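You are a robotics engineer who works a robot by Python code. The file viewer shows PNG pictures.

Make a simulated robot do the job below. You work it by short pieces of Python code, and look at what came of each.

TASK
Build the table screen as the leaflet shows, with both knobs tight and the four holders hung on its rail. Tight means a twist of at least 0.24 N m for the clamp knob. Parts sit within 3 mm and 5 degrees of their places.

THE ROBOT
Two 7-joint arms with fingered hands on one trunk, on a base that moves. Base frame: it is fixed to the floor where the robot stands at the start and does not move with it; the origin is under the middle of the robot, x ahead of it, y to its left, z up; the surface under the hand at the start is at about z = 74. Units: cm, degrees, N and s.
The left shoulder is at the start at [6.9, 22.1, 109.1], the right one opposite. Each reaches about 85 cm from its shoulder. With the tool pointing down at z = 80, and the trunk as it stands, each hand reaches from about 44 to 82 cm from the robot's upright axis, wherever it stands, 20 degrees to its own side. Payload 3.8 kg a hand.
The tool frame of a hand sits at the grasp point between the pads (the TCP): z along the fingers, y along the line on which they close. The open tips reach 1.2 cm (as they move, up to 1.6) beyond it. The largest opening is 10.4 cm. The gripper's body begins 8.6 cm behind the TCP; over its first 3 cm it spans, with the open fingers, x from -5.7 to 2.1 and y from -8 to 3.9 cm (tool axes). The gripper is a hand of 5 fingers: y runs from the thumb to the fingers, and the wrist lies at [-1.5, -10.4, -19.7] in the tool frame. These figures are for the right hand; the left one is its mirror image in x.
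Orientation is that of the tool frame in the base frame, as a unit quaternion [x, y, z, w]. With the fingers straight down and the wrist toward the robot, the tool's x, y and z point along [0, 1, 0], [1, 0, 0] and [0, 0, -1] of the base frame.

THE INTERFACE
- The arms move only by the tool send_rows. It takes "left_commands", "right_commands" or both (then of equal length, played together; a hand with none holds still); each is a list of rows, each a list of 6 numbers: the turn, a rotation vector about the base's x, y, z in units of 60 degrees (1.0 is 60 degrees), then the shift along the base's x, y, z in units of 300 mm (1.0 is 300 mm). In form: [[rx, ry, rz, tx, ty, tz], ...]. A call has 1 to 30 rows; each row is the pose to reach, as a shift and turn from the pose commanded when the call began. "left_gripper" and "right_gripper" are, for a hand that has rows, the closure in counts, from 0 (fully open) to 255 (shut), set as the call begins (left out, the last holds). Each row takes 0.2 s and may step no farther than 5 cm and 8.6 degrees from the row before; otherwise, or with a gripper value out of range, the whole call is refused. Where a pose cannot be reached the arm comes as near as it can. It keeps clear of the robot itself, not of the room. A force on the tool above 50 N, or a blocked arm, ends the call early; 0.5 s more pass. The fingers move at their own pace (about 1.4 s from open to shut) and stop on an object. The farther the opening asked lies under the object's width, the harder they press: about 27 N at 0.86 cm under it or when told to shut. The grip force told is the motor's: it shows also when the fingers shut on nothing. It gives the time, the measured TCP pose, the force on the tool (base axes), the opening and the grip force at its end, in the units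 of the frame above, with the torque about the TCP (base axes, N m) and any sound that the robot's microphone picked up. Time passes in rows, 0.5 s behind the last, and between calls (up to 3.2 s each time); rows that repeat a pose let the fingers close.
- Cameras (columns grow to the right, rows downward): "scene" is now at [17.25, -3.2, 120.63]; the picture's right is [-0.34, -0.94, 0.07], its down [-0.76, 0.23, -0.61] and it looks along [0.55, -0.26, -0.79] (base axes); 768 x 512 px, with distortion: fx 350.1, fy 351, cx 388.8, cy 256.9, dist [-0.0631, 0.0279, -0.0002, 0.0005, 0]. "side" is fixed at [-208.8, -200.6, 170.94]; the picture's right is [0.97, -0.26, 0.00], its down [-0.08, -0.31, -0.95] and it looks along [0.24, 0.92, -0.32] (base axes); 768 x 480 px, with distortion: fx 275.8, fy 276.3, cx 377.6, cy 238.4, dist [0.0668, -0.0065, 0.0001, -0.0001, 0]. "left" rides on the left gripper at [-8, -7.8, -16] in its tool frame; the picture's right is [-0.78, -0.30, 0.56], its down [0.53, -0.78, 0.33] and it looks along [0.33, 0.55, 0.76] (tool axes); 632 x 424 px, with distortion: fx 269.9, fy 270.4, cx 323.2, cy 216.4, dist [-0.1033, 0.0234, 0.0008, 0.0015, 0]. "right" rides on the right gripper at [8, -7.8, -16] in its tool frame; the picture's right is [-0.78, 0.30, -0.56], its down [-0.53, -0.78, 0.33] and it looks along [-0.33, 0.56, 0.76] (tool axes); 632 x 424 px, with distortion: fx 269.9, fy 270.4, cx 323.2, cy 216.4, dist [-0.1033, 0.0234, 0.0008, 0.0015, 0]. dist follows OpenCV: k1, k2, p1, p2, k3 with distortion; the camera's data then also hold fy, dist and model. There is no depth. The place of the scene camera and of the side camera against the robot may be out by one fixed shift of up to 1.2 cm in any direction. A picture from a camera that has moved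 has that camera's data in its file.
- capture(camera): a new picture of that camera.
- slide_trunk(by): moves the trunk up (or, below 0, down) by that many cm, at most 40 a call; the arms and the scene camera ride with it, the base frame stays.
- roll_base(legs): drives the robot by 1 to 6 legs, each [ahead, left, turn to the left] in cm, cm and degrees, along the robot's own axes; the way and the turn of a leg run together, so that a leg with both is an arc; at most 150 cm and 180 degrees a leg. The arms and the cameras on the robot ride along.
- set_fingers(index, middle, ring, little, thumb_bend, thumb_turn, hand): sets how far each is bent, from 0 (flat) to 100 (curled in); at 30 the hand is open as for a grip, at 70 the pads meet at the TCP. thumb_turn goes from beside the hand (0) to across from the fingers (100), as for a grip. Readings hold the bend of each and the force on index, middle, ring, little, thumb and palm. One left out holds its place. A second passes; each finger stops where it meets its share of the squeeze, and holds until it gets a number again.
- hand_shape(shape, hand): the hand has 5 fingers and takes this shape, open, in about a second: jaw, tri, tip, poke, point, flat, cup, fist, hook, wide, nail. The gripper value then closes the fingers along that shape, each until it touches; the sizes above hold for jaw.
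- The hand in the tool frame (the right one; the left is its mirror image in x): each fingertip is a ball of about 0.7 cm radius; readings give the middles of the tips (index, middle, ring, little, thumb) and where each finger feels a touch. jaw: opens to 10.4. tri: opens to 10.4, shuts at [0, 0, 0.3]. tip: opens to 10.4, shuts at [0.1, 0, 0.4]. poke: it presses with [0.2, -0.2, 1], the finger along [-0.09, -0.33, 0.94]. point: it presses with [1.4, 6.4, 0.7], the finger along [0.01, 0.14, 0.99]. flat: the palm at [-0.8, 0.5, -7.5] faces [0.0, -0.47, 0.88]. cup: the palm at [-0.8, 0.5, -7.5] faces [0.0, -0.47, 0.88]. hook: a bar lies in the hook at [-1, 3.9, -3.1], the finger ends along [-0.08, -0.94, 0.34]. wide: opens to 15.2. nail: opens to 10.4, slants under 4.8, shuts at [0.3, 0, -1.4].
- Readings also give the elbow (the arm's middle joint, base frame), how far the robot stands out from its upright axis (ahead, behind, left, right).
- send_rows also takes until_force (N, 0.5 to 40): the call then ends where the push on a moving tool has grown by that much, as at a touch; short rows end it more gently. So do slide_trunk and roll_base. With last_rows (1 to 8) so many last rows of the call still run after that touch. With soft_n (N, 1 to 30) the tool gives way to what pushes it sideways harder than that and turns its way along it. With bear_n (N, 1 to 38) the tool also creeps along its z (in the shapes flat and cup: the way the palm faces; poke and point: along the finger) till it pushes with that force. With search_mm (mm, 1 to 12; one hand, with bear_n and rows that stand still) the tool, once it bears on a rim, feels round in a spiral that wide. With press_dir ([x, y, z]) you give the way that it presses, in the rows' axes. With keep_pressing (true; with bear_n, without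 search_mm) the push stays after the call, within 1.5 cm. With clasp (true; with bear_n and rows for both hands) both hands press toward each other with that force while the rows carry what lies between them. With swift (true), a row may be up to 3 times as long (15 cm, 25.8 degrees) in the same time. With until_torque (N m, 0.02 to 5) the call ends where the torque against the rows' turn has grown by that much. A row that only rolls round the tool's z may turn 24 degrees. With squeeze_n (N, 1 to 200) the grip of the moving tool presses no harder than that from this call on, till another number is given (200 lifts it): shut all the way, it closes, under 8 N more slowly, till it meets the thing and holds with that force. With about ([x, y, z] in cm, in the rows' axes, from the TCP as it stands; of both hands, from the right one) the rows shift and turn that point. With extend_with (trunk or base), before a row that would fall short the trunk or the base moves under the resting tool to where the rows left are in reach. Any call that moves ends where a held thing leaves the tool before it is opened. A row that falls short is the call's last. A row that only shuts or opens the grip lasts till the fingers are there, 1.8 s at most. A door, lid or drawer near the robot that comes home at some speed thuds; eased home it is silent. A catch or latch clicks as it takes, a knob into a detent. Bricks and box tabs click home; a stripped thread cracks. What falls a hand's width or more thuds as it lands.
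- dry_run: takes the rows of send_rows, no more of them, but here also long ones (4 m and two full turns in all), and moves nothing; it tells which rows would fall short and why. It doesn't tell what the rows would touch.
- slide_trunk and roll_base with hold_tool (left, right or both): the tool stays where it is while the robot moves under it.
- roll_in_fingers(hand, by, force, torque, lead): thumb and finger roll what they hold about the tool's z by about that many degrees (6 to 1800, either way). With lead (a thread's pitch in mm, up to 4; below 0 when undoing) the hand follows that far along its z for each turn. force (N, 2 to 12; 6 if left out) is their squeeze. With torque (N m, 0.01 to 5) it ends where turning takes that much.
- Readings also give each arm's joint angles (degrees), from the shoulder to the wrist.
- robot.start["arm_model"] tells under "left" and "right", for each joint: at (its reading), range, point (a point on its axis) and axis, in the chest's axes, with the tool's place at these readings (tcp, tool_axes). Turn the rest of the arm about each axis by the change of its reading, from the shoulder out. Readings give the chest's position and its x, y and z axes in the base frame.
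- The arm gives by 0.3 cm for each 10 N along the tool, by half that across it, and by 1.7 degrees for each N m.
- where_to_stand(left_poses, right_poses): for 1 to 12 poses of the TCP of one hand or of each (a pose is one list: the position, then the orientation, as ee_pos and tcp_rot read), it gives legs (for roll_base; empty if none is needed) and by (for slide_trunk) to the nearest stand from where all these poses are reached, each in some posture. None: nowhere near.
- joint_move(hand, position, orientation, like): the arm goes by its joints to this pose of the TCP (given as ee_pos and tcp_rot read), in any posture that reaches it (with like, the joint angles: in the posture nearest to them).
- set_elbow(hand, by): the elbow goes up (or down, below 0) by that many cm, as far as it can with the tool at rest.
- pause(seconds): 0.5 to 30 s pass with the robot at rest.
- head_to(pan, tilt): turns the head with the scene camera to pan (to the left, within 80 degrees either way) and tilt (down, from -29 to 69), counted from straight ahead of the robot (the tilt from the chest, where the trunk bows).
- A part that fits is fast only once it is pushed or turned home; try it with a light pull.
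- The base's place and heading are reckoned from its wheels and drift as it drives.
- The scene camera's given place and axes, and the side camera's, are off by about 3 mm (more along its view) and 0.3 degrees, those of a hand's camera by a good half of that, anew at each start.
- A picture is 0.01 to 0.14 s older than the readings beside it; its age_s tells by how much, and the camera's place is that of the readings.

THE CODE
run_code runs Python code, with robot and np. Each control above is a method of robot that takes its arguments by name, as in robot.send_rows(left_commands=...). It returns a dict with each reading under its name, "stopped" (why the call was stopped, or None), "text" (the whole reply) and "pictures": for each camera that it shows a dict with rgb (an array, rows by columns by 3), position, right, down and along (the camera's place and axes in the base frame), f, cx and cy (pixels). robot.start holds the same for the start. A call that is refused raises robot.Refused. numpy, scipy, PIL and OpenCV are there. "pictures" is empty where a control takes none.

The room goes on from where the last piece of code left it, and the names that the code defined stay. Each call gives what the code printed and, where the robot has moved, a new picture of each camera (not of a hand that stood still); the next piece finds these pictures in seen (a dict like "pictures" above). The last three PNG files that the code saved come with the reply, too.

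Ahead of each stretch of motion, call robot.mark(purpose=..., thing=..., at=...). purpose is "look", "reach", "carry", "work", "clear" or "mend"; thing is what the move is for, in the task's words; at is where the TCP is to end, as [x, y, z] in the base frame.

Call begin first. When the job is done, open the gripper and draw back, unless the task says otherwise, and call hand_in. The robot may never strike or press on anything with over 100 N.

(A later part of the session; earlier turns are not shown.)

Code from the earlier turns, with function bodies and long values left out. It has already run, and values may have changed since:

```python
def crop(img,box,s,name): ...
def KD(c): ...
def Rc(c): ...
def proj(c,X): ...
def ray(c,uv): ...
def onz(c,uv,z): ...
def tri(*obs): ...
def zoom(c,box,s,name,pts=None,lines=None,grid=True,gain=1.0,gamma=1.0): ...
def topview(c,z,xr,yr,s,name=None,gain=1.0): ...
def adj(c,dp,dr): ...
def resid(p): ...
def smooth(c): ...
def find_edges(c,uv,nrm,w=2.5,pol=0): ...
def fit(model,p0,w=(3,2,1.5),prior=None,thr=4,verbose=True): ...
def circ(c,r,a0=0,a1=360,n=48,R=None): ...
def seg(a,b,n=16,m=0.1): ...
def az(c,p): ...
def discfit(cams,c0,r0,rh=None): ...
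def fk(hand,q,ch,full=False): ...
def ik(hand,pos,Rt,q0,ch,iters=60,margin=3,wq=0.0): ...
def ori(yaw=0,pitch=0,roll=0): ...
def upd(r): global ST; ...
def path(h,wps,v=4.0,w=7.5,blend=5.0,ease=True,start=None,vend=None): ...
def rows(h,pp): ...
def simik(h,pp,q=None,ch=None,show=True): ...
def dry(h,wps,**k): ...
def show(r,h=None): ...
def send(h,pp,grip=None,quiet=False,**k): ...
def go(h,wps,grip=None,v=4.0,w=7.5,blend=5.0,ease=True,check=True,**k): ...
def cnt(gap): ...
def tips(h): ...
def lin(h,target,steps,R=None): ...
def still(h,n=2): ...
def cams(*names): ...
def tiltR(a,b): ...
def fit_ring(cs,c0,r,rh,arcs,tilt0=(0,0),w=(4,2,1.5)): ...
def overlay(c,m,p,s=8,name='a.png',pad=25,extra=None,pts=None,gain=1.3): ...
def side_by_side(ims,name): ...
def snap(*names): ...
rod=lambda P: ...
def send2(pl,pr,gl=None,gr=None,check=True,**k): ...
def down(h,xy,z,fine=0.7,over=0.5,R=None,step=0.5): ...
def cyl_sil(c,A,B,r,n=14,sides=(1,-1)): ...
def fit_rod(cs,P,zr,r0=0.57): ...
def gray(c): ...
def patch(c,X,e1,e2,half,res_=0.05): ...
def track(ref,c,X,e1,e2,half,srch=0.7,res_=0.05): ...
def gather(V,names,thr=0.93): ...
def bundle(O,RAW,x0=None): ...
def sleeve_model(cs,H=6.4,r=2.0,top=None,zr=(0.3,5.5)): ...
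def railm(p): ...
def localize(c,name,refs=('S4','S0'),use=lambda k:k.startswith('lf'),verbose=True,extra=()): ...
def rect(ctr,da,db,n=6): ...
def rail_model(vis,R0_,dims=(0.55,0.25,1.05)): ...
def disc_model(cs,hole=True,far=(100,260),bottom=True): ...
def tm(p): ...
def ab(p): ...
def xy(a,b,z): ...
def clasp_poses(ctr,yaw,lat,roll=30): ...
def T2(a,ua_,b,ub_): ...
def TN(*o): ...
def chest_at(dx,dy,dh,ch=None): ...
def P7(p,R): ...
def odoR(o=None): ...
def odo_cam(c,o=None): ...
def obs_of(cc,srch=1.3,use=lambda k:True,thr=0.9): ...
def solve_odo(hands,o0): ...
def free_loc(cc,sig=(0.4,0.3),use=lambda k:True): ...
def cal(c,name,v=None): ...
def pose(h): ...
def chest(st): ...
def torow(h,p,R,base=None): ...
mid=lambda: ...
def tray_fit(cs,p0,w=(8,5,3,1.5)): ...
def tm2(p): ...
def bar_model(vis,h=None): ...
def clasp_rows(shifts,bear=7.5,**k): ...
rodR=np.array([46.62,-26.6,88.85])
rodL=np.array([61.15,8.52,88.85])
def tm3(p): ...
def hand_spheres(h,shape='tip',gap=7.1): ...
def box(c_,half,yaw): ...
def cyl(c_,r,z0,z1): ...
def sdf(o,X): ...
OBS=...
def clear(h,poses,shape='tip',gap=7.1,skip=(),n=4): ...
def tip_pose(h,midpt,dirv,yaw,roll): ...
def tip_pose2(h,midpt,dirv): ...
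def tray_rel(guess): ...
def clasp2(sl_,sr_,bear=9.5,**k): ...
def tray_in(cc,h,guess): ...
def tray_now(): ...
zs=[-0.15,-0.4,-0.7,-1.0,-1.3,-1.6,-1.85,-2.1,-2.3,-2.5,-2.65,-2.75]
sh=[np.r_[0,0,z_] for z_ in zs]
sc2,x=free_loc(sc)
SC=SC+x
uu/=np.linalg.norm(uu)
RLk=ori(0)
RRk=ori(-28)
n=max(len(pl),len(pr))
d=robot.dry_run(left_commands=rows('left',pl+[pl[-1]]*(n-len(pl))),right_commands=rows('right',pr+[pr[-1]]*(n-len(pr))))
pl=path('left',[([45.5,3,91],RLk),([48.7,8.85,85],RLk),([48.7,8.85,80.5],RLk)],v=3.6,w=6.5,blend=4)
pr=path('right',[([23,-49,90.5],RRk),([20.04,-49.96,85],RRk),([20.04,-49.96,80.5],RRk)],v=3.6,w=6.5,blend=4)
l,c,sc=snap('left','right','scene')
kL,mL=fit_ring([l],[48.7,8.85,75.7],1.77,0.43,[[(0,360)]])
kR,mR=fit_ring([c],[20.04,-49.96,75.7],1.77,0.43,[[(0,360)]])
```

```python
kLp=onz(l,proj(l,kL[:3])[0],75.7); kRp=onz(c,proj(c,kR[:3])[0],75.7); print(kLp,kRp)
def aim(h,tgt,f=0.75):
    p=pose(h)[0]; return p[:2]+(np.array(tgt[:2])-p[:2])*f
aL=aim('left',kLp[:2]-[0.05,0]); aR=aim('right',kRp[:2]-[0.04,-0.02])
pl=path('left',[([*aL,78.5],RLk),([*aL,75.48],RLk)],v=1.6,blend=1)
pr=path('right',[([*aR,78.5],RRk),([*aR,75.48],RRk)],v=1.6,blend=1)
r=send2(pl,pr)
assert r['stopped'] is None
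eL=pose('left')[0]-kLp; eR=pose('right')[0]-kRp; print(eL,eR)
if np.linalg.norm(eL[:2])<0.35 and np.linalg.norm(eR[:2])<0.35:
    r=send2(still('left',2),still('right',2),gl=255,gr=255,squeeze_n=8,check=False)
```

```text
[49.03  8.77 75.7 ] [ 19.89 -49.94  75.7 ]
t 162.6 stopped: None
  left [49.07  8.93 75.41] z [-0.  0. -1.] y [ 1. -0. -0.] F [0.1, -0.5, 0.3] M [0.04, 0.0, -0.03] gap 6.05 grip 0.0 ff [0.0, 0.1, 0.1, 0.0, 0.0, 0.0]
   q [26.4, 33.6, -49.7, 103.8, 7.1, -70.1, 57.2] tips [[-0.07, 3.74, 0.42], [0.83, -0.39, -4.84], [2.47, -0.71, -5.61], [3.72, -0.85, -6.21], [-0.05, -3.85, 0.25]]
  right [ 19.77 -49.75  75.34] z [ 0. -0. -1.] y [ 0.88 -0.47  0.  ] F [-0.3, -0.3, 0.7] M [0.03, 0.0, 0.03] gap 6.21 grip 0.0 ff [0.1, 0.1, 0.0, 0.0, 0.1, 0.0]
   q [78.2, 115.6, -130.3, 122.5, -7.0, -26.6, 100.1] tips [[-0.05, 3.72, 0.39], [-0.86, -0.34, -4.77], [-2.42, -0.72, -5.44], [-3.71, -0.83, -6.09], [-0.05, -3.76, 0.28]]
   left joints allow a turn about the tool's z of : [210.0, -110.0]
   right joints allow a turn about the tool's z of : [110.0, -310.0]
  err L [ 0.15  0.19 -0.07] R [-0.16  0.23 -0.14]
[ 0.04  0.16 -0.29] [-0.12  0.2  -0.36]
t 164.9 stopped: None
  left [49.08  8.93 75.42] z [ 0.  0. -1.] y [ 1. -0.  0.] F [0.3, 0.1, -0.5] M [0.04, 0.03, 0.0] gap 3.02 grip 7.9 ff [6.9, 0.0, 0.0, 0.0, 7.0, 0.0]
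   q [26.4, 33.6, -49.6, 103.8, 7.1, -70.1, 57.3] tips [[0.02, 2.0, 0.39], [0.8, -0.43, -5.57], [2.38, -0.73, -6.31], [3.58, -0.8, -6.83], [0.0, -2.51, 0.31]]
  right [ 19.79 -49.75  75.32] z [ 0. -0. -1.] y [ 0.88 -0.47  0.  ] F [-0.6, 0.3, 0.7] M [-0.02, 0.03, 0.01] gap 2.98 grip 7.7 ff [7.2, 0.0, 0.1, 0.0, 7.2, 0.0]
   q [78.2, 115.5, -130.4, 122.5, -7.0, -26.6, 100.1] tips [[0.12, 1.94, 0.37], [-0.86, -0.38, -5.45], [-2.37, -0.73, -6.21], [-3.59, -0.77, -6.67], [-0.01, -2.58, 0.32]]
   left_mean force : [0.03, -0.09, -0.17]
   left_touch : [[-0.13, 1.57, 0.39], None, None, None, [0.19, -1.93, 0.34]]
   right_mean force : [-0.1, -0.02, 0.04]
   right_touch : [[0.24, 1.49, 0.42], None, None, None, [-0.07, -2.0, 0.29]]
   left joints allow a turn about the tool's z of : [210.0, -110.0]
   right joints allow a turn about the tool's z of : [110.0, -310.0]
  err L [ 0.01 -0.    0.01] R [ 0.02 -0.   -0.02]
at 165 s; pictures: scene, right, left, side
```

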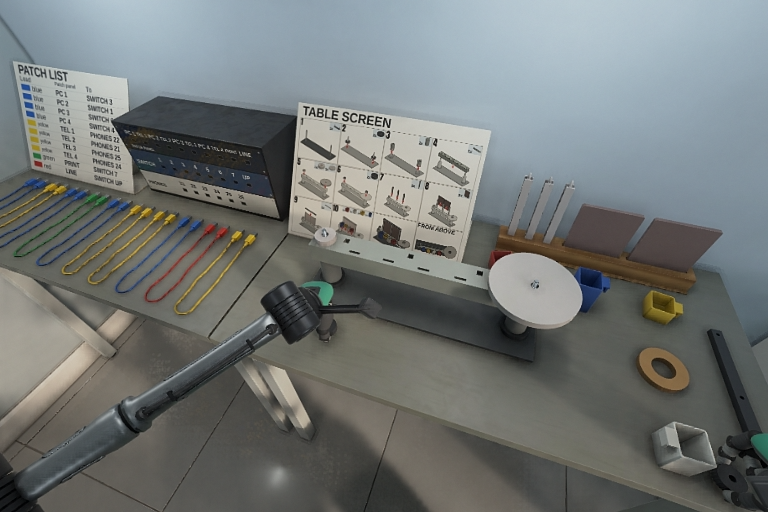

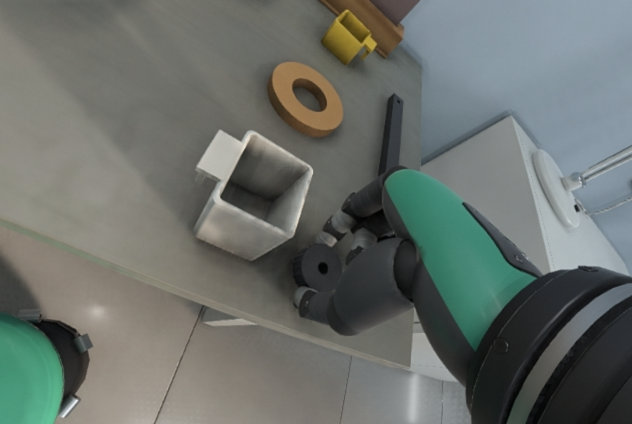

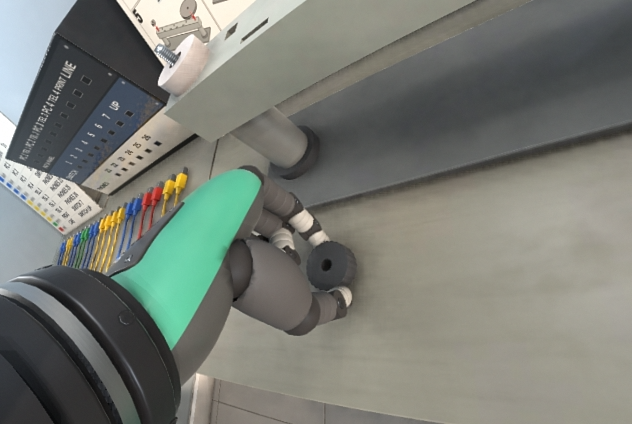

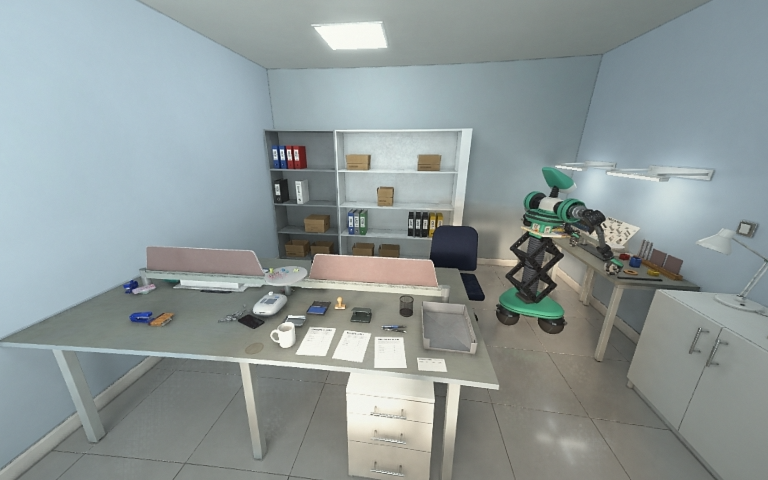

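```python
l,c=cams('left','right')
def knob_fit(cc,g,zfix=None,arcs=None,tilt0=(0,0)):
    def m(p):
        R=tiltR(p[3],p[4]); L=[(cc,circ(p[:3],0.43,n=20,R=R))]
        for a0,a1 in arcs: L.append((cc,circ(p[:3],1.755,a0,a1,max(6,int((a1-a0)/6)),R)))
        return L
    pri=lambda q:[(q[3]-tilt0[0])*0.05,(q[4]-tilt0[1])*0.05]+([] if zfix is None else [(q[2]-zfix)*30])
    return fit(m,list(g)+list(tilt0),w=(4,2,1.5),prior=pri,thr=2),m
KIN={}
ims=[]
for h,cc,g in(('left',l,kLp),('right',c,kRp)):
    q,m_=knob_fit(cc,[*(pose(h)[0][:2]+pose(h)[1][:2,1]*-0.25),75.7],75.7,[(0,360)])
    p,R=pose(h); KIN[h]=R.T@(q[:3]-p); print(h,'in tool',KIN[h]); ims.append(overlay(cc,m_,q,name=None,gain=2,pad=15))
side_by_side(ims,'a.png')
RLp=ori(0); RRp=ori(-20)
tL=np.r_[rodL[:2],92.6]-RLp@KIN['left']; tR=np.r_[rodR[:2],92.6]-RRp@KIN['right']
OBS['ringL']=cyl(rodL,2.2,86.5,88.9)
pl=path('left',[(pose('left')[0]+[0,0,5],None),([50,8.7,95],None),(tL+[0,0,3],RLp),(tL,RLp)],v=3.0,blend=4)
pr=path('right',[(pose('right')[0]+[0,0,8],None),([27,-44,95],None),(tR+[0,0,3],RRp),(tR,RRp)],v=3.4,blend=4)
print(len(pl),len(pr),clear('left',pl,gap=3.2,n=3),clear('right',pr,gap=3.2,skip=('knobR',),n=3)); simik('left',pl); simik('right',pr)
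```

```text
fit [49.15  8.91 75.7  -0.29 -0.67] n 77 med 0.24
left in tool [-0.02  0.06 -0.28]
fit [ 19.55 -49.81  75.7   -7.99  -0.88] n 59 med 0.44
right in tool [-0.17 -0.17 -0.38]
13 17 [('ringL', (2.3, 40)), ('plate', (2.8, 9)), ('slL', (3.5, 40))] [('studR', (2.6, 40)), ('white', (3.2, 3)), ('tray', (3.4, 40))]
left q [ 51.  25. -42.  92.  23. -84.  42.] elbow [ 27.  31. 102.] err 0.01 0.0 worst 0.03
right q [ 40.  56. -43. 122.  32. -87.  65.] elbow [ 13. -46. 106.] err 0.01 0.0 worst 2.89
at 165 s; pictures: a.png
```

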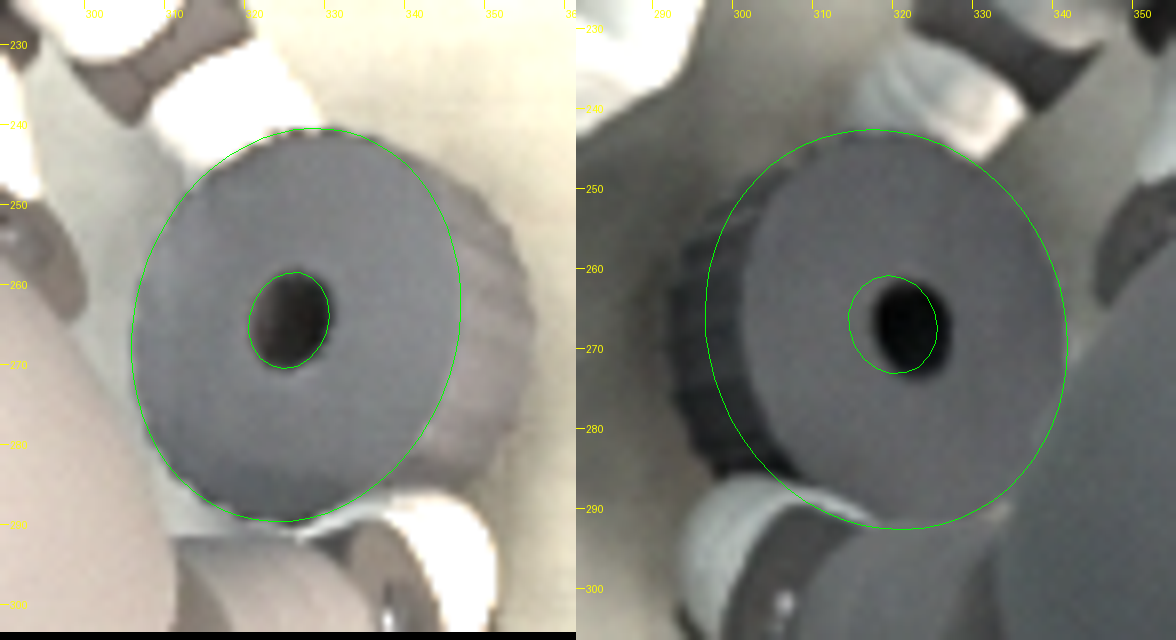

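```python
g=onz(c,(322.7,267.6),75.7); p,R=pose('right'); KIN['right']=R.T@(g-p); print(KIN)
tR=np.r_[rodR[:2],92.6]-RRp@KIN['right']
pr=path('right',[(pose('right')[0]+[0.5,-0.5,8],None),([33,-48,94],ori(-25)),(tR+[0,0,3],RRp),(tR,RRp)],v=3.4,blend=4)
print(len(pr),clear('right',pr,gap=3.2,skip=('knobR',),n=3)); simik('right',pr)
robot.mark(purpose='carry',thing='knobs',at=[float(v) for v in tR])
r=send2(pl,pr)
l,c,sc=snap('left','right','scene')
ims=[]
for h,cc,rod in(('left',l,rodL),('right',c,rodR)):
    p,R=pose(h); g=p+R@KIN[h]; u_,v_=proj(cc,g)[0].astype(int)
    ims.append(zoom(cc,(u_-50,v_-45,u_+50,v_+45),6,None,lines=[proj(cc,circ(g,0.43)),proj(cc,circ(g,1.755)),proj(cc,circ([*rod[:2],88.85],0.39))],gain=1.5))
side_by_side(ims,'a.png')
```

```text
{'left': array([-0.02,  0.06, -0.28]), 'right': array([-0.37, -0.11, -0.38])}
18 [('studR', (2.7, 40)), ('white', (3.2, 3)), ('tray', (3.4, 40))]
right q [ 50.  60. -54. 122.  35. -84.  70.] elbow [ 13. -47. 109.] err 0.01 0.0 worst 0.02
t 168.9 stopped: None
  left [60.75  8.59 92.39] z [ 0.  0. -1.] y [ 1. -0.  0.] F [-0.1, 0.2, -0.2] M [0.02, -0.01, -0.02] gap 3.01 grip 8.1 ff [6.8, 0.0, 0.0, 0.0, 6.7, 0.0]
   q [51.1, 25.2, -42.1, 92.3, 22.9, -84.0, 42.2] tips [[0.02, 2.0, 0.39], [0.86, -0.32, -5.91], [2.51, -0.34, -6.61], [3.71, -0.63, -7.14], [0.0, -2.51, 0.31]]
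  right [ 46.94 -26.22  92.5 ] z [-0. -0. -1.] y [ 0.94 -0.34 -0.  ] F [-0.9, -0.1, -0.3] M [-0.01, 0.03, 0.03] gap 2.93 grip 7.4 ff [7.2, 0.0, 0.0, 0.0, 7.2, 0.0]
   q [53.8, 61.4, -57.5, 122.3, 36.8, -83.0, 71.0] tips [[0.12, 1.94, 0.37], [-0.85, -0.26, -5.85], [-2.49, -0.4, -6.43], [-3.67, -0.6, -7.02], [-0.01, -2.58, 0.32]]
   left_touch : [[-0.07, 1.6, 0.37], None, None, None, [0.16, -1.82, 0.28]]
   right_touch : [[0.21, 1.55, 0.44], None, None, None, [-0.17, -1.89, 0.36]]
   left joints allow a turn about the tool's z of : [110.0, -100.0]
   right joints allow a turn about the tool's z of : [100.0, -230.0]
  err L [-0.34  0.06  0.07] R [0.09 0.06 0.28]
at 169 s; pictures: scene, right, left, side, a.png
```

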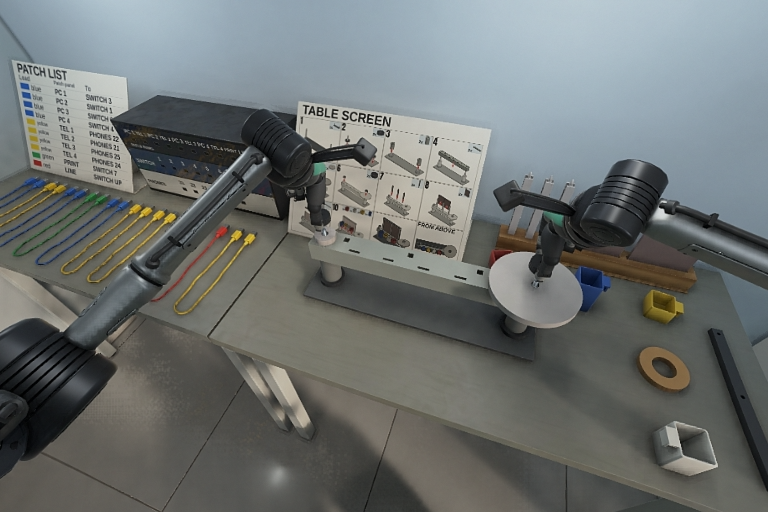

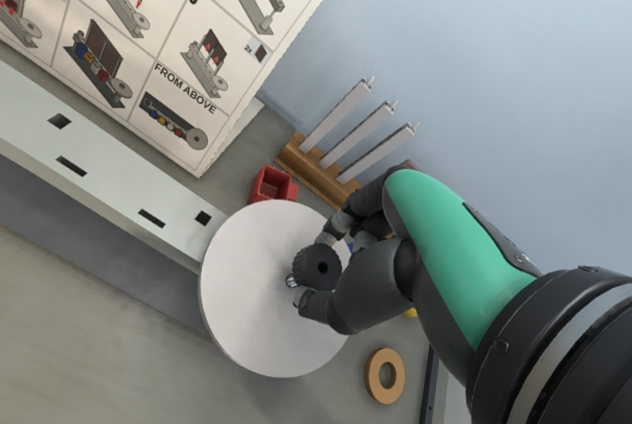

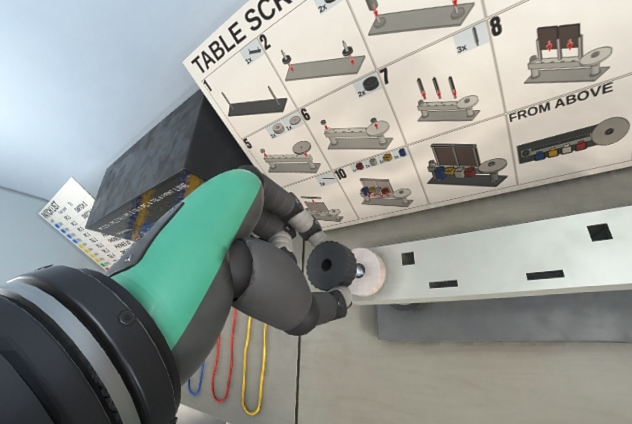

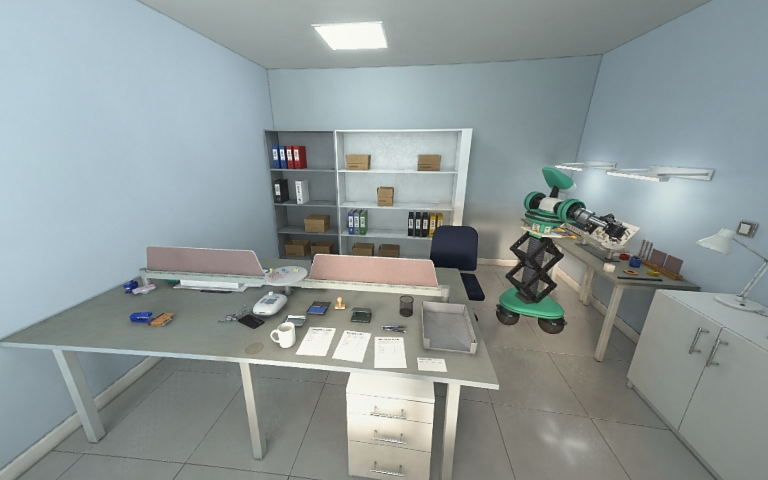

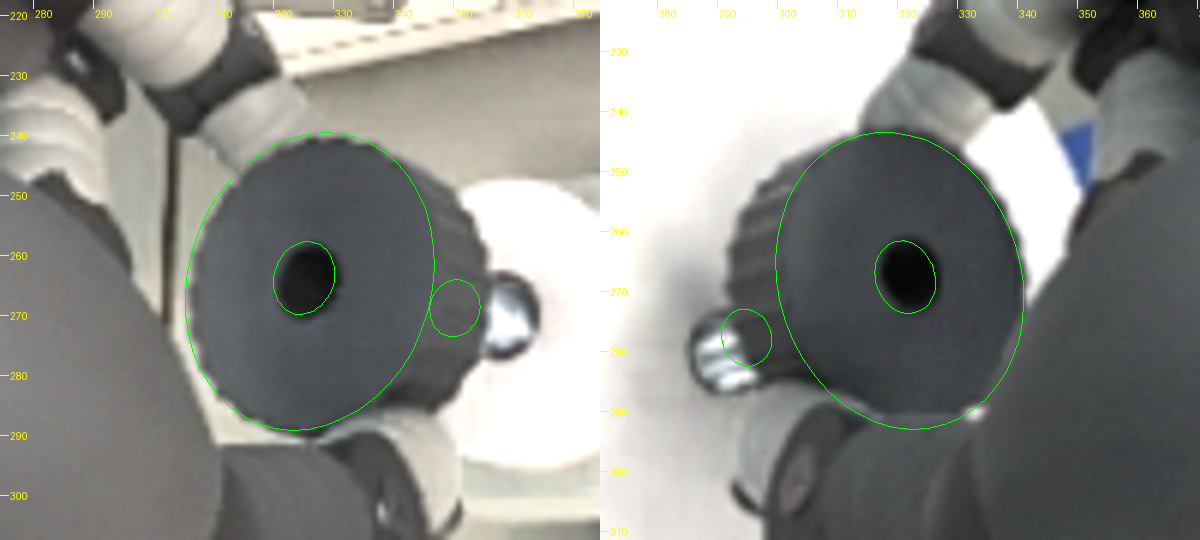

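```python
def knob_off(h,cc,rod,ims=None):
    p,R=pose(h); g=p+R@KIN[h]
    mm=lambda q:[(cc,circ([q[0],q[1],g[2]],0.40,n=24))]
    q=fit(mm,g[:2],w=(3,2,1.5)); k_=np.r_[q,g[2]]
    c2,x=free_loc(cc)
    # stud position as this camera sees it
    rs=onz(cc,proj(c2,[*rod[:2],88.85])[0],88.85)
    print(h,'knob',k_,'stud seen at',rs,'off',rs[:2]-k_[:2]); return k_,rs
kl,rl=knob_off('left',l,rodL); kr,rr_=knob_off('right',c,rodR)
a_=az(l,rodL)
mm=lambda q:[(l,circ([q[0],q[1],87.7],q[2],a_+200,a_+340,30))]
print('ring',fit(mm,[*rodL[:2],2.2],w=(4,2,1.5)), 'az',a_)
print('ring hole',onz(l,(358,269.5),87.7),'tray hole',onz(c,(292,280),87.7))
mm2=lambda q:[(c,circ([q[0],q[1],87.7],7.5,-40,100,50)),(c,circ([q[0],q[1],87.7],7.5,180,230,30))]
print('tray',fit(mm2,rodR[:2],w=(4,2,1.5)))
```

```text
fit [60.74  8.53] n 24 med 0.36
free_loc 60 [-0.01  0.07 -0.03 -0.03  0.    0.17] 0.13
left knob [60.74  8.53 92.67] stud seen at [61.2   8.45 88.85] off [ 0.46 -0.08]
fit [ 46.75 -26.62] n 24 med 0.26
free_loc 20 [ 0.13  0.24 -0.04  0.08  0.17  0.1 ] 0.14
right knob [ 46.75 -26.62  92.88] stud seen at [ 46.54 -26.91  88.85] off [-0.21 -0.29]
fit [62.26  7.84  3.33] n 13 med 0.77
ring [62.26  7.84  3.33] az -135.54604107857222
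ring hole [61.23  8.36 87.7 ] tray hole [ 46.64 -26.93  87.7 ]
fit [ 46.6  -26.91] n 79 med 0.25
tray [ 46.6  -26.91]
at 169 s; pictures: none, as the robot has not moved
```

```python
dL=np.array([0.47,-0.11])*0.75; dR=np.array([-0.17,-0.3])*0.65
pL,pR=pose('left')[0],pose('right')[0]
zL=pL[2]-(kl[2]-90.95); zR=pR[2]-(kr[2]-90.95)
fr=[0.15,0.4,0.68,0.9,1.0]; gx=[0.4,0.8,1,1,1]
pl=[(np.r_[pL[:2]+dL*g_,pL[2]+(zL-pL[2])*f_],RLp) for f_,g_ in zip(fr,gx)]
pr=[(np.r_[pR[:2]+dR*g_,pR[2]+(zR-pR[2])*f_],RRp) for f_,g_ in zip(fr,gx)]
r=send2(pl,pr,until_force=3)
l,c=snap('left','right')
kl,rl=knob_off('left',l,rodL); kr,rr_=knob_off('right',c,rodR)
print('tray',fit(mm2 if False else (lambda q:[(c,circ([q[0],q[1],87.7],7.5,-40,100,50)),(c,circ([q[0],q[1],87.7],7.5,180,230,30))]),rodR[:2],w=(4,2,1.5)))
```

```text
t 170.2 stopped: None
  left [61.15  8.47 90.66] z [ 0.   -0.01 -1.  ] y [ 1.    0.01 -0.  ] F [0.2, 0.6, -0.6] M [-0.01, 0.0, 0.01] gap 3.01 grip 8.1 ff [6.8, 0.0, 0.0, 0.0, 6.9, 0.0]
   q [50.1, 24.6, -42.5, 90.4, 21.9, -81.7, 42.7] tips [[0.02, 2.0, 0.39], [0.86, -0.32, -5.91], [2.51, -0.34, -6.61], [3.71, -0.63, -7.14], [0.0, -2.51, 0.31]]
  right [ 46.93 -26.51  90.37] z [-0. -0. -1.] y [ 0.94 -0.35 -0.  ] F [0.0, -1.2, -0.2] M [0.0, -0.02, 0.01] gap 2.91 grip 7.8 ff [6.9, 0.1, 0.0, 0.0, 6.9, 0.0]
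   q [51.7, 61.3, -58.6, 121.3, 34.2, -80.8, 72.2] tips [[0.08, 1.98, 0.42], [-0.85, -0.26, -5.85], [-2.49, -0.4, -6.43], [-3.67, -0.6, -7.02], [0.14, -2.37, 0.26]]
   left_touch : [[-0.09, 1.57, 0.39], None, None, None, [0.17, -1.86, 0.25]]
   right_touch : [[0.12, 1.57, 0.44], None, None, None, [-0.03, -1.78, 0.29]]
   left joints allow a turn about the tool's z of : [110.0, -100.0]
   right joints allow a turn about the tool's z of : [100.0, -230.0]
  err L [ 0.05 -0.04 -0.01] R [ 0.11 -0.09 -0.2 ]
fit [61.15  8.37] n 24 med 0.4
free_loc 57 [ 0.06  0.16 -0.06  0.04  0.08  0.21] 0.12
left knob [61.15  8.37 90.94] stud seen at [61.17  8.35 88.85] off [ 0.02 -0.01]
fit [ 46.81 -26.71] n 24 med 0.26
free_loc 16 [0.01 0.19 0.11 0.1  0.13 0.08] 0.13
right knob [ 46.81 -26.71  90.75] stud seen at [ 46.62 -26.77  88.85] off [-0.19 -0.06]
fit [ 46.68 -26.83] n 76 med 0.12
tray [ 46.68 -26.83]
at 170 s; pictures: scene, right, left, side
```

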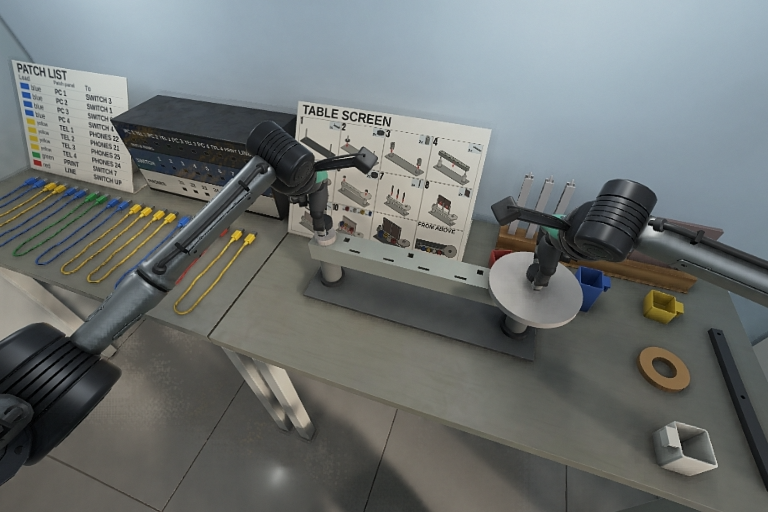

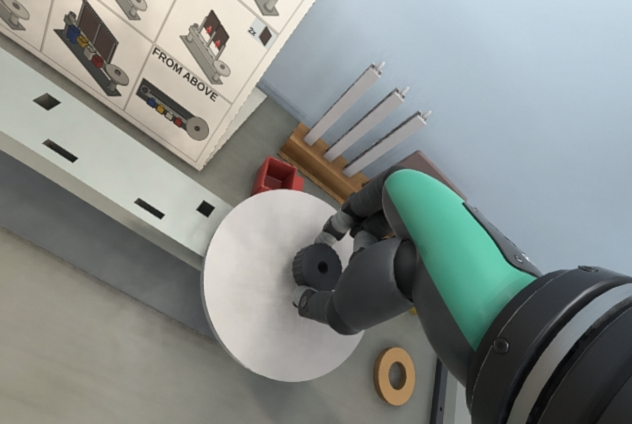

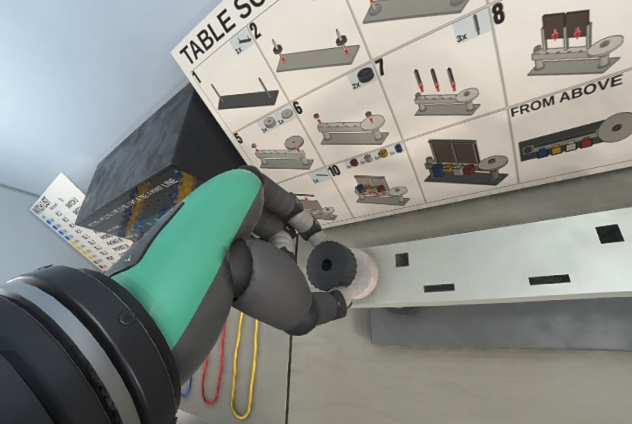

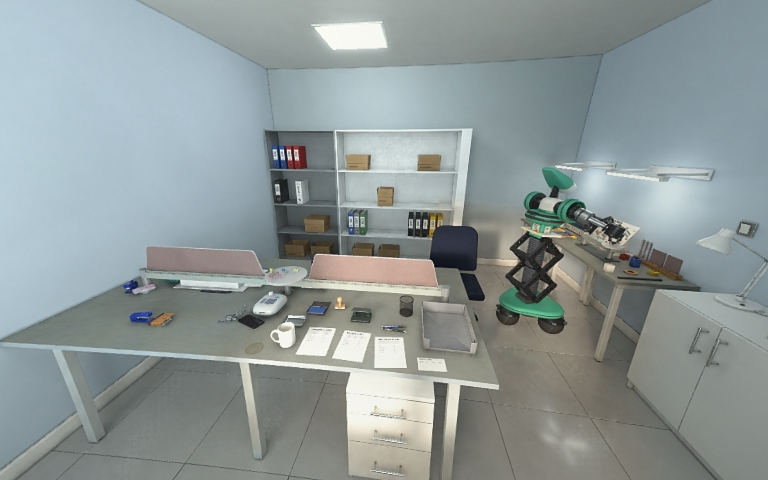

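```python
robot.mark(purpose='carry',thing='left knob',at=[61.15,8.47,90.1])
pL=pose('left')[0]
r=send('left',[(pL+[0,0,-z],RLp) for z in np.arange(0.12,1.3,0.12)],until_force=3)
print('knob bottom',(pose('left')[0]+pose('left')[1]@KIN['left'])[2]-1.75)
robot.mark(purpose='carry',thing='right knob',at=[46.8,-26.58,90.0])
pR=pose('right')[0]; dR=np.array([-0.11,-0.06,0])
r=send('right',[(pR+dR+[0,0,-z],RRp) for z in np.arange(0.0,1.2,0.1)],until_force=3)
print('knob bottom',(pose('right')[0]+pose('right')[1]@KIN['right'])[2]-1.75)
l,c=snap('left','right')
kl,rl=knob_off('left',l,rodL); kr,rr_=knob_off('right',c,rodR)
ims=[]
for h,cc,rod in(('left',l,rodL),('right',c,rodR)):
    p,R=pose(h); g=p+R@KIN[h]; u_,v_=proj(cc,g)[0].astype(int)
    ims.append(zoom(cc,(u_-50,v_-45,u_+50,v_+45),6,None,lines=[proj(cc,circ(g,0.43)),proj(cc,circ(g,1.755))],gain=1.5))
side_by_side(ims,'a.png')
```

```text
t 172.8 stopped: stopped in row 10 (left hand): the force on the tool changed by as much as was asked; the commanded pose now lies on the row's line, as far along as the tool got
  left [61.26  8.45 89.76] z [-0.    0.01 -1.  ] y [ 1. -0. -0.] F [0.8, 1.4, 0.9] M [0.0, -0.01, -0.03] gap 2.99 grip 5.8 ff [5.3, 0.0, 0.1, 0.0, 4.5, 0.0]
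   q [49.6, 24.5, -43.0, 89.6, 21.3, -80.5, 42.3] tips [[0.02, 2.0, 0.39], [0.81, -0.27, -5.7], [2.53, -0.47, -6.42], [3.62, -0.61, -6.98], [0.06, -2.62, 0.25]]
   left_touch : [[-0.05, 1.52, 0.39], None, None, None, [0.15, -2.03, 0.24]]
   right_touch : [[0.09, 1.52, 0.42], None, None, None, [-0.04, -1.75, 0.24]]
   left joints allow a turn about the tool's z of : [110.0, -100.0]
   stopped in row 10 (left hand) : the force on the tool changed by as much as was asked; the commanded pose now lies on the row's line, as far along as the tool got
knob bottom 88.29394500484278
t 176.0 stopped: stopped in row 12 (right hand): the force on the tool changed by as much as was asked; the commanded pose now lies on the row's line, as far along as the tool got
  right [ 46.68 -26.71  89.58] z [-0. -0. -1.] y [ 0.94 -0.34 -0.  ] F [-0.7, -1.8, 0.8] M [0.0, -0.02, 0.01] gap 3.06 grip 8.0 ff [6.9, 0.0, 0.0, 0.0, 7.6, 0.1]
   q [50.6, 61.6, -59.0, 121.0, 33.3, -79.3, 72.1] tips [[-0.01, 1.93, 0.41], [-0.85, -0.26, -5.85], [-2.49, -0.4, -6.43], [-3.67, -0.6, -7.02], [-0.02, -2.51, 0.33]]
   left_touch : [[-0.13, 1.58, 0.26], None, None, None, [0.21, -1.92, 0.3]]
   right_touch : [[0.07, 1.52, 0.45], None, None, None, [-0.12, -1.87, 0.29]]
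   right joints allow a turn about the tool's z of : [100.0, -230.0]
   stopped in row 12 (right hand) : the force on the tool changed by as much as was asked; the commanded pose now lies on the row's line, as far along as the tool got
knob bottom 88.21176254994366
fit [61.21  8.38] n 24 med 0.35
free_loc 55 [-0.09  0.09  0.02  0.02 -0.    0.18] 0.13
left knob [61.21  8.38 90.02] stud seen at [61.26  8.39 88.85] off [0.05 0.01]
fit [ 46.65 -27.07] n 24 med 0.36
free_loc 13 [0.02 0.39 0.   0.09 0.18 0.17] 0.13
right knob [ 46.65 -27.07  89.96] stud seen at [ 46.63 -27.05  88.85] off [-0.02  0.02]
at 176 s; pictures: scene, right, left, side, a.png
```

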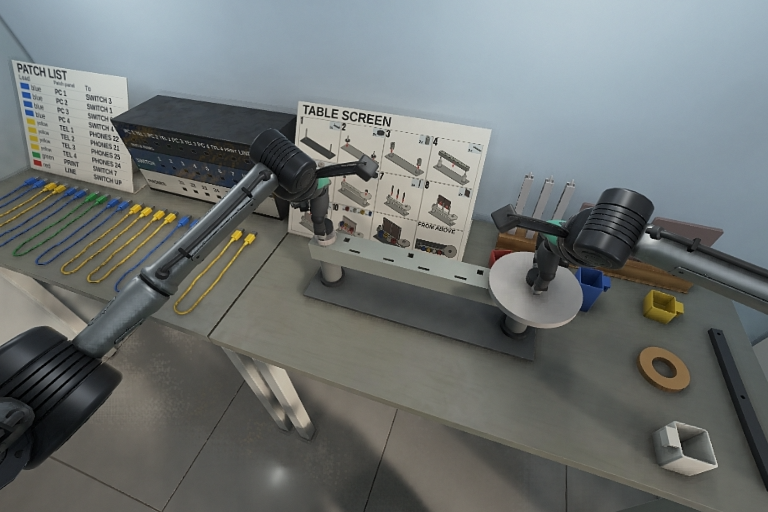

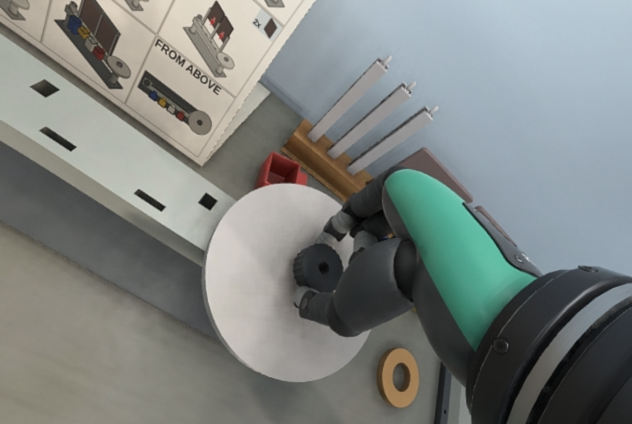

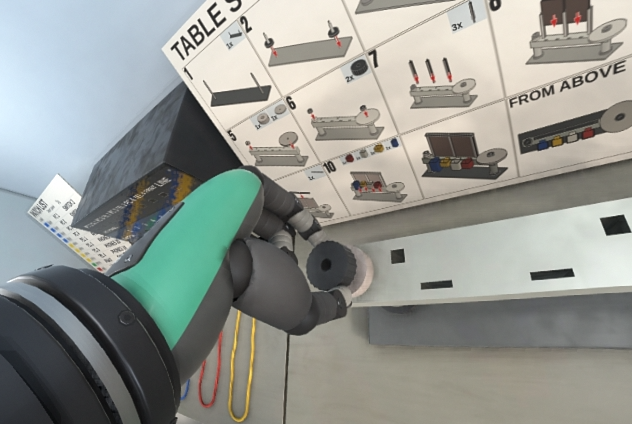

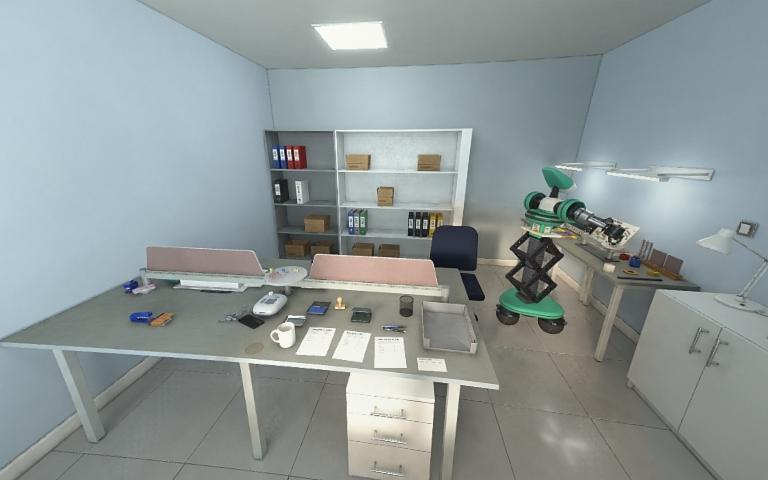

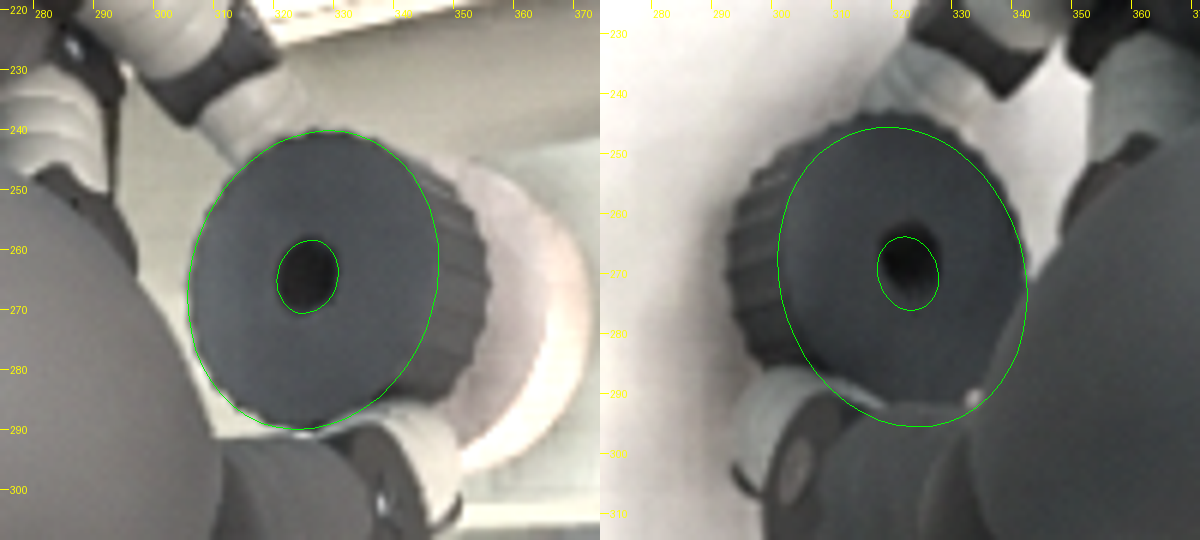

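```python
robot.mark(purpose='work',thing='left knob',at=[61.26,8.45,89.2])
r=robot.roll_in_fingers(hand='left',by=540,force=6,torque=0.32,lead=2); show(r,'left'); print(r['text'][-700:])
l,=snap('left')
def knob_z(cc,rod):
    c2,x=free_loc(cc)
    mm=lambda q:[(c2,circ([rod[0]+q[1],rod[1]+q[2],q[0]],0.40,n=24)),(c2,circ([rod[0]+q[1],rod[1]+q[2],q[0]],1.755,n=48))]
    q=fit(mm,[pose('left' if rod is rodL else 'right')[0][2]+0.3,0,0],w=(4,2,1.5),prior=lambda q:[q[1]*60,q[2]*60],thr=2)
    overlay(c2,mm,q,name='a.png',gain=1.5); return q
knob_z(l,rodL)
```

```text
t 208.2 stopped: None
  left [61.2   8.38 89.36] z [-0.    0.01 -1.  ] y [ 1. -0. -0.] F [0.4, 1.0, 0.3] M [-0.03, -0.01, 0.02] gap 3.9 grip 0.1 ff [0.1, 0.0, 0.1, 0.1, 0.0, 0.0]
   q [49.3, 24.5, -43.1, 89.6, 21.2, -80.2, 42.4] tips [[0.02, 2.47, 0.47], [0.75, -0.28, -5.11], [2.57, -0.54, -5.74], [3.6, -0.64, -6.44], [0.05, -2.85, 0.29]]
   right_touch : [[0.01, 1.45, 0.39], None, None, None, [-0.14, -1.84, 0.39]]
   fingers rolled : 538.0
   strokes : 16
0.0, 100.0, 100.0, 100.0, 57.0, 100.0]
right_finger forces: [7.5, 0.1, 0.1, 0.1, 7.6, 0.0]
right_fingertips: [[-0.01, 1.93, 0.41], [-0.85, -0.26, -5.85], [-2.49, -0.4, -6.43], [-3.67, -0.6, -7.02], [-0.02, -2.51, 0.33]]
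right_touch: [[0.01, 1.45, 0.39], -, -, -, [-0.14, -1.84, 0.39]]
right_joint angles: [50.6, 61.6, -58.9, 121.0, 33.3, -79.4, 72.1]
right_elbow: [13.04, -47.44, 109.29]
trunk travel left (down, up): [-27.1, 18.6]
robot x, y, heading: [0.39, -0.34, -3.9]
stands out: [65.5, 33.2, 40.2, 54.0]
chest position: [-0.34, 0.07, 119.86]
chest axes: [[0.9937, -0.0643, -0.0919], [0.0646, 0.9979, 0.0], [0.0917, -0.006, 0.9958]]
head pan, tilt: [-0.1, 41.4]
fingers rolled: 538.0
strokes: 16
free_loc 54 [-0.01  0.26 -0.07  0.07  0.01  0.26] 0.14
fit [89.77 -0.03  0.  ] n 70 med 0.28
at 208 s; pictures: scene, left, side, a.png
```

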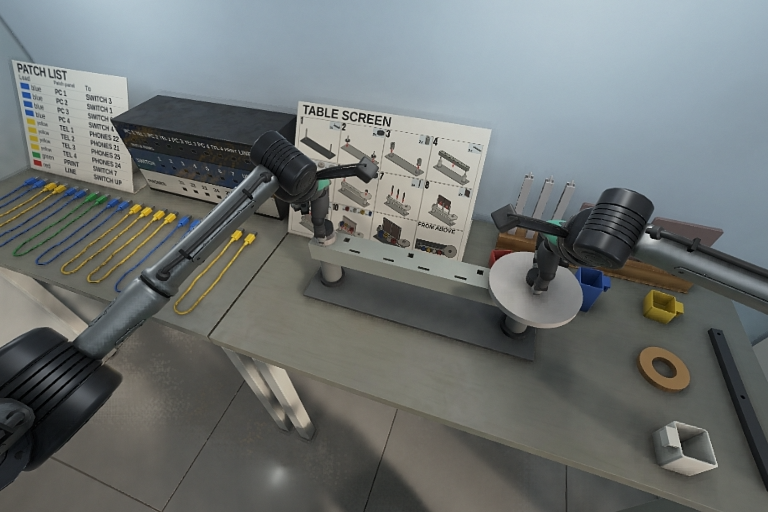

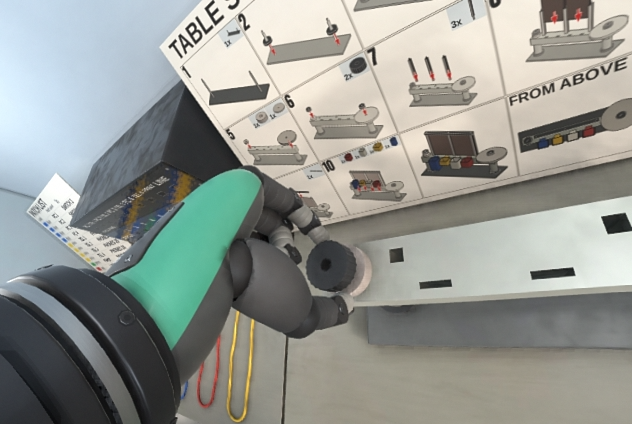

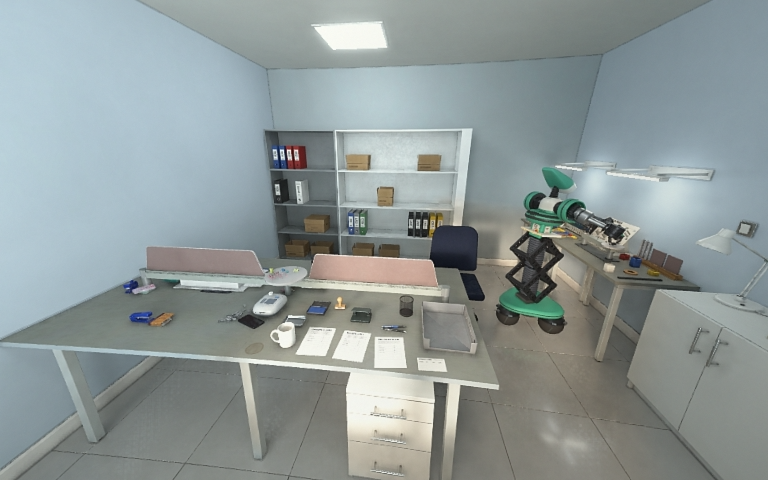

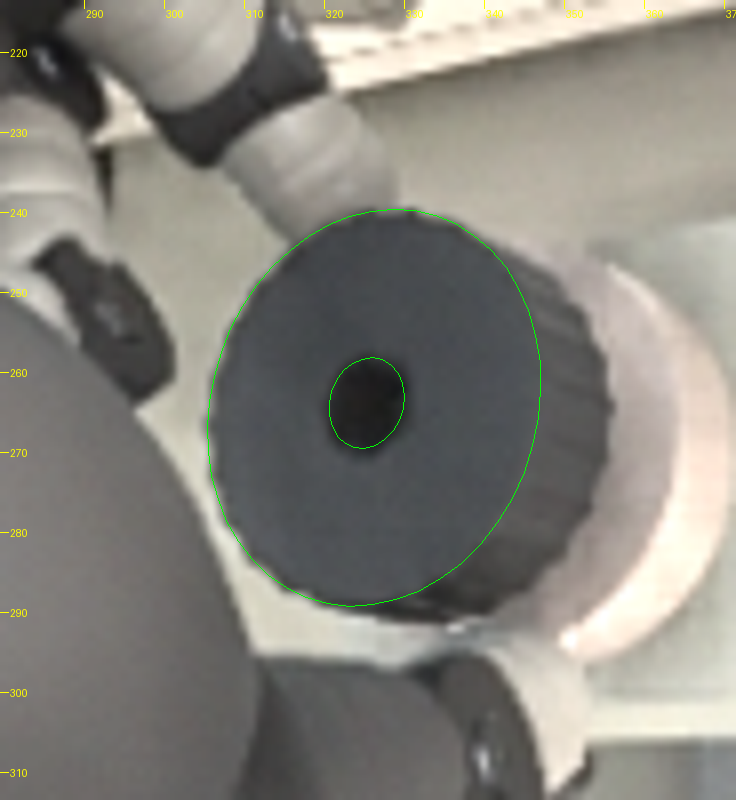

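```python
r=robot.roll_in_fingers(hand='left',by=1000,force=6,torque=0.32,lead=2); show(r,'left'); print(r['text'][-400:])
l,=snap('left'); knob_z(l,rodL)
```

```text
t 277.0 stopped: the twist at the wrist rose to the torque asked for
  left [61.13  8.58 89.14] z [-0.    0.01 -1.  ] y [1.   0.05 0.  ] F [1.1, -0.5, 0.3] M [-0.02, 0.0, -0.03] gap 3.52 grip 0.1 ff [0.0, 0.0, 0.0, 0.1, 0.2, 0.0]
   q [48.1, 22.9, -41.7, 89.4, 18.0, -81.8, 44.0] tips [[0.02, 2.47, 0.47], [0.89, -0.35, -4.94], [2.49, -0.71, -5.57], [3.6, -0.84, -6.29], [-0.07, -2.72, 0.33]]
   left_mean force : [-0.22, 0.21, -0.07]
   right_mean force : [-1.05, -1.11, 0.32]
   right_touch : [[0.09, 1.49, 0.37], None, None, None, [0.08, -1.9, 0.32]]
   fingers rolled : 867.0
   strokes : 26
12.81, -47.57, 109.21]
trunk travel left (down, up): [-27.1, 18.6]
robot x, y, heading: [0.39, -0.34, -3.9]
stands out: [65.4, 33.2, 39.4, 54.1]
chest position: [-0.35, 0.06, 119.86]
chest axes: [[0.9937, -0.0643, -0.0918], [0.0646, 0.9979, 0.0002], [0.0916, -0.0061, 0.9958]]
head pan, tilt: [-0.1, 41.4]
fingers rolled: 867.0
strokes: 26
stopped: the twist at the wrist rose to the torque asked for
free_loc 56 [-0.07  0.22 -0.02  0.05 -0.04  0.33] 0.12
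fit [89.47 -0.02  0.  ] n 71 med 0.25
at 277 s; pictures: scene, left, side, a.png
```

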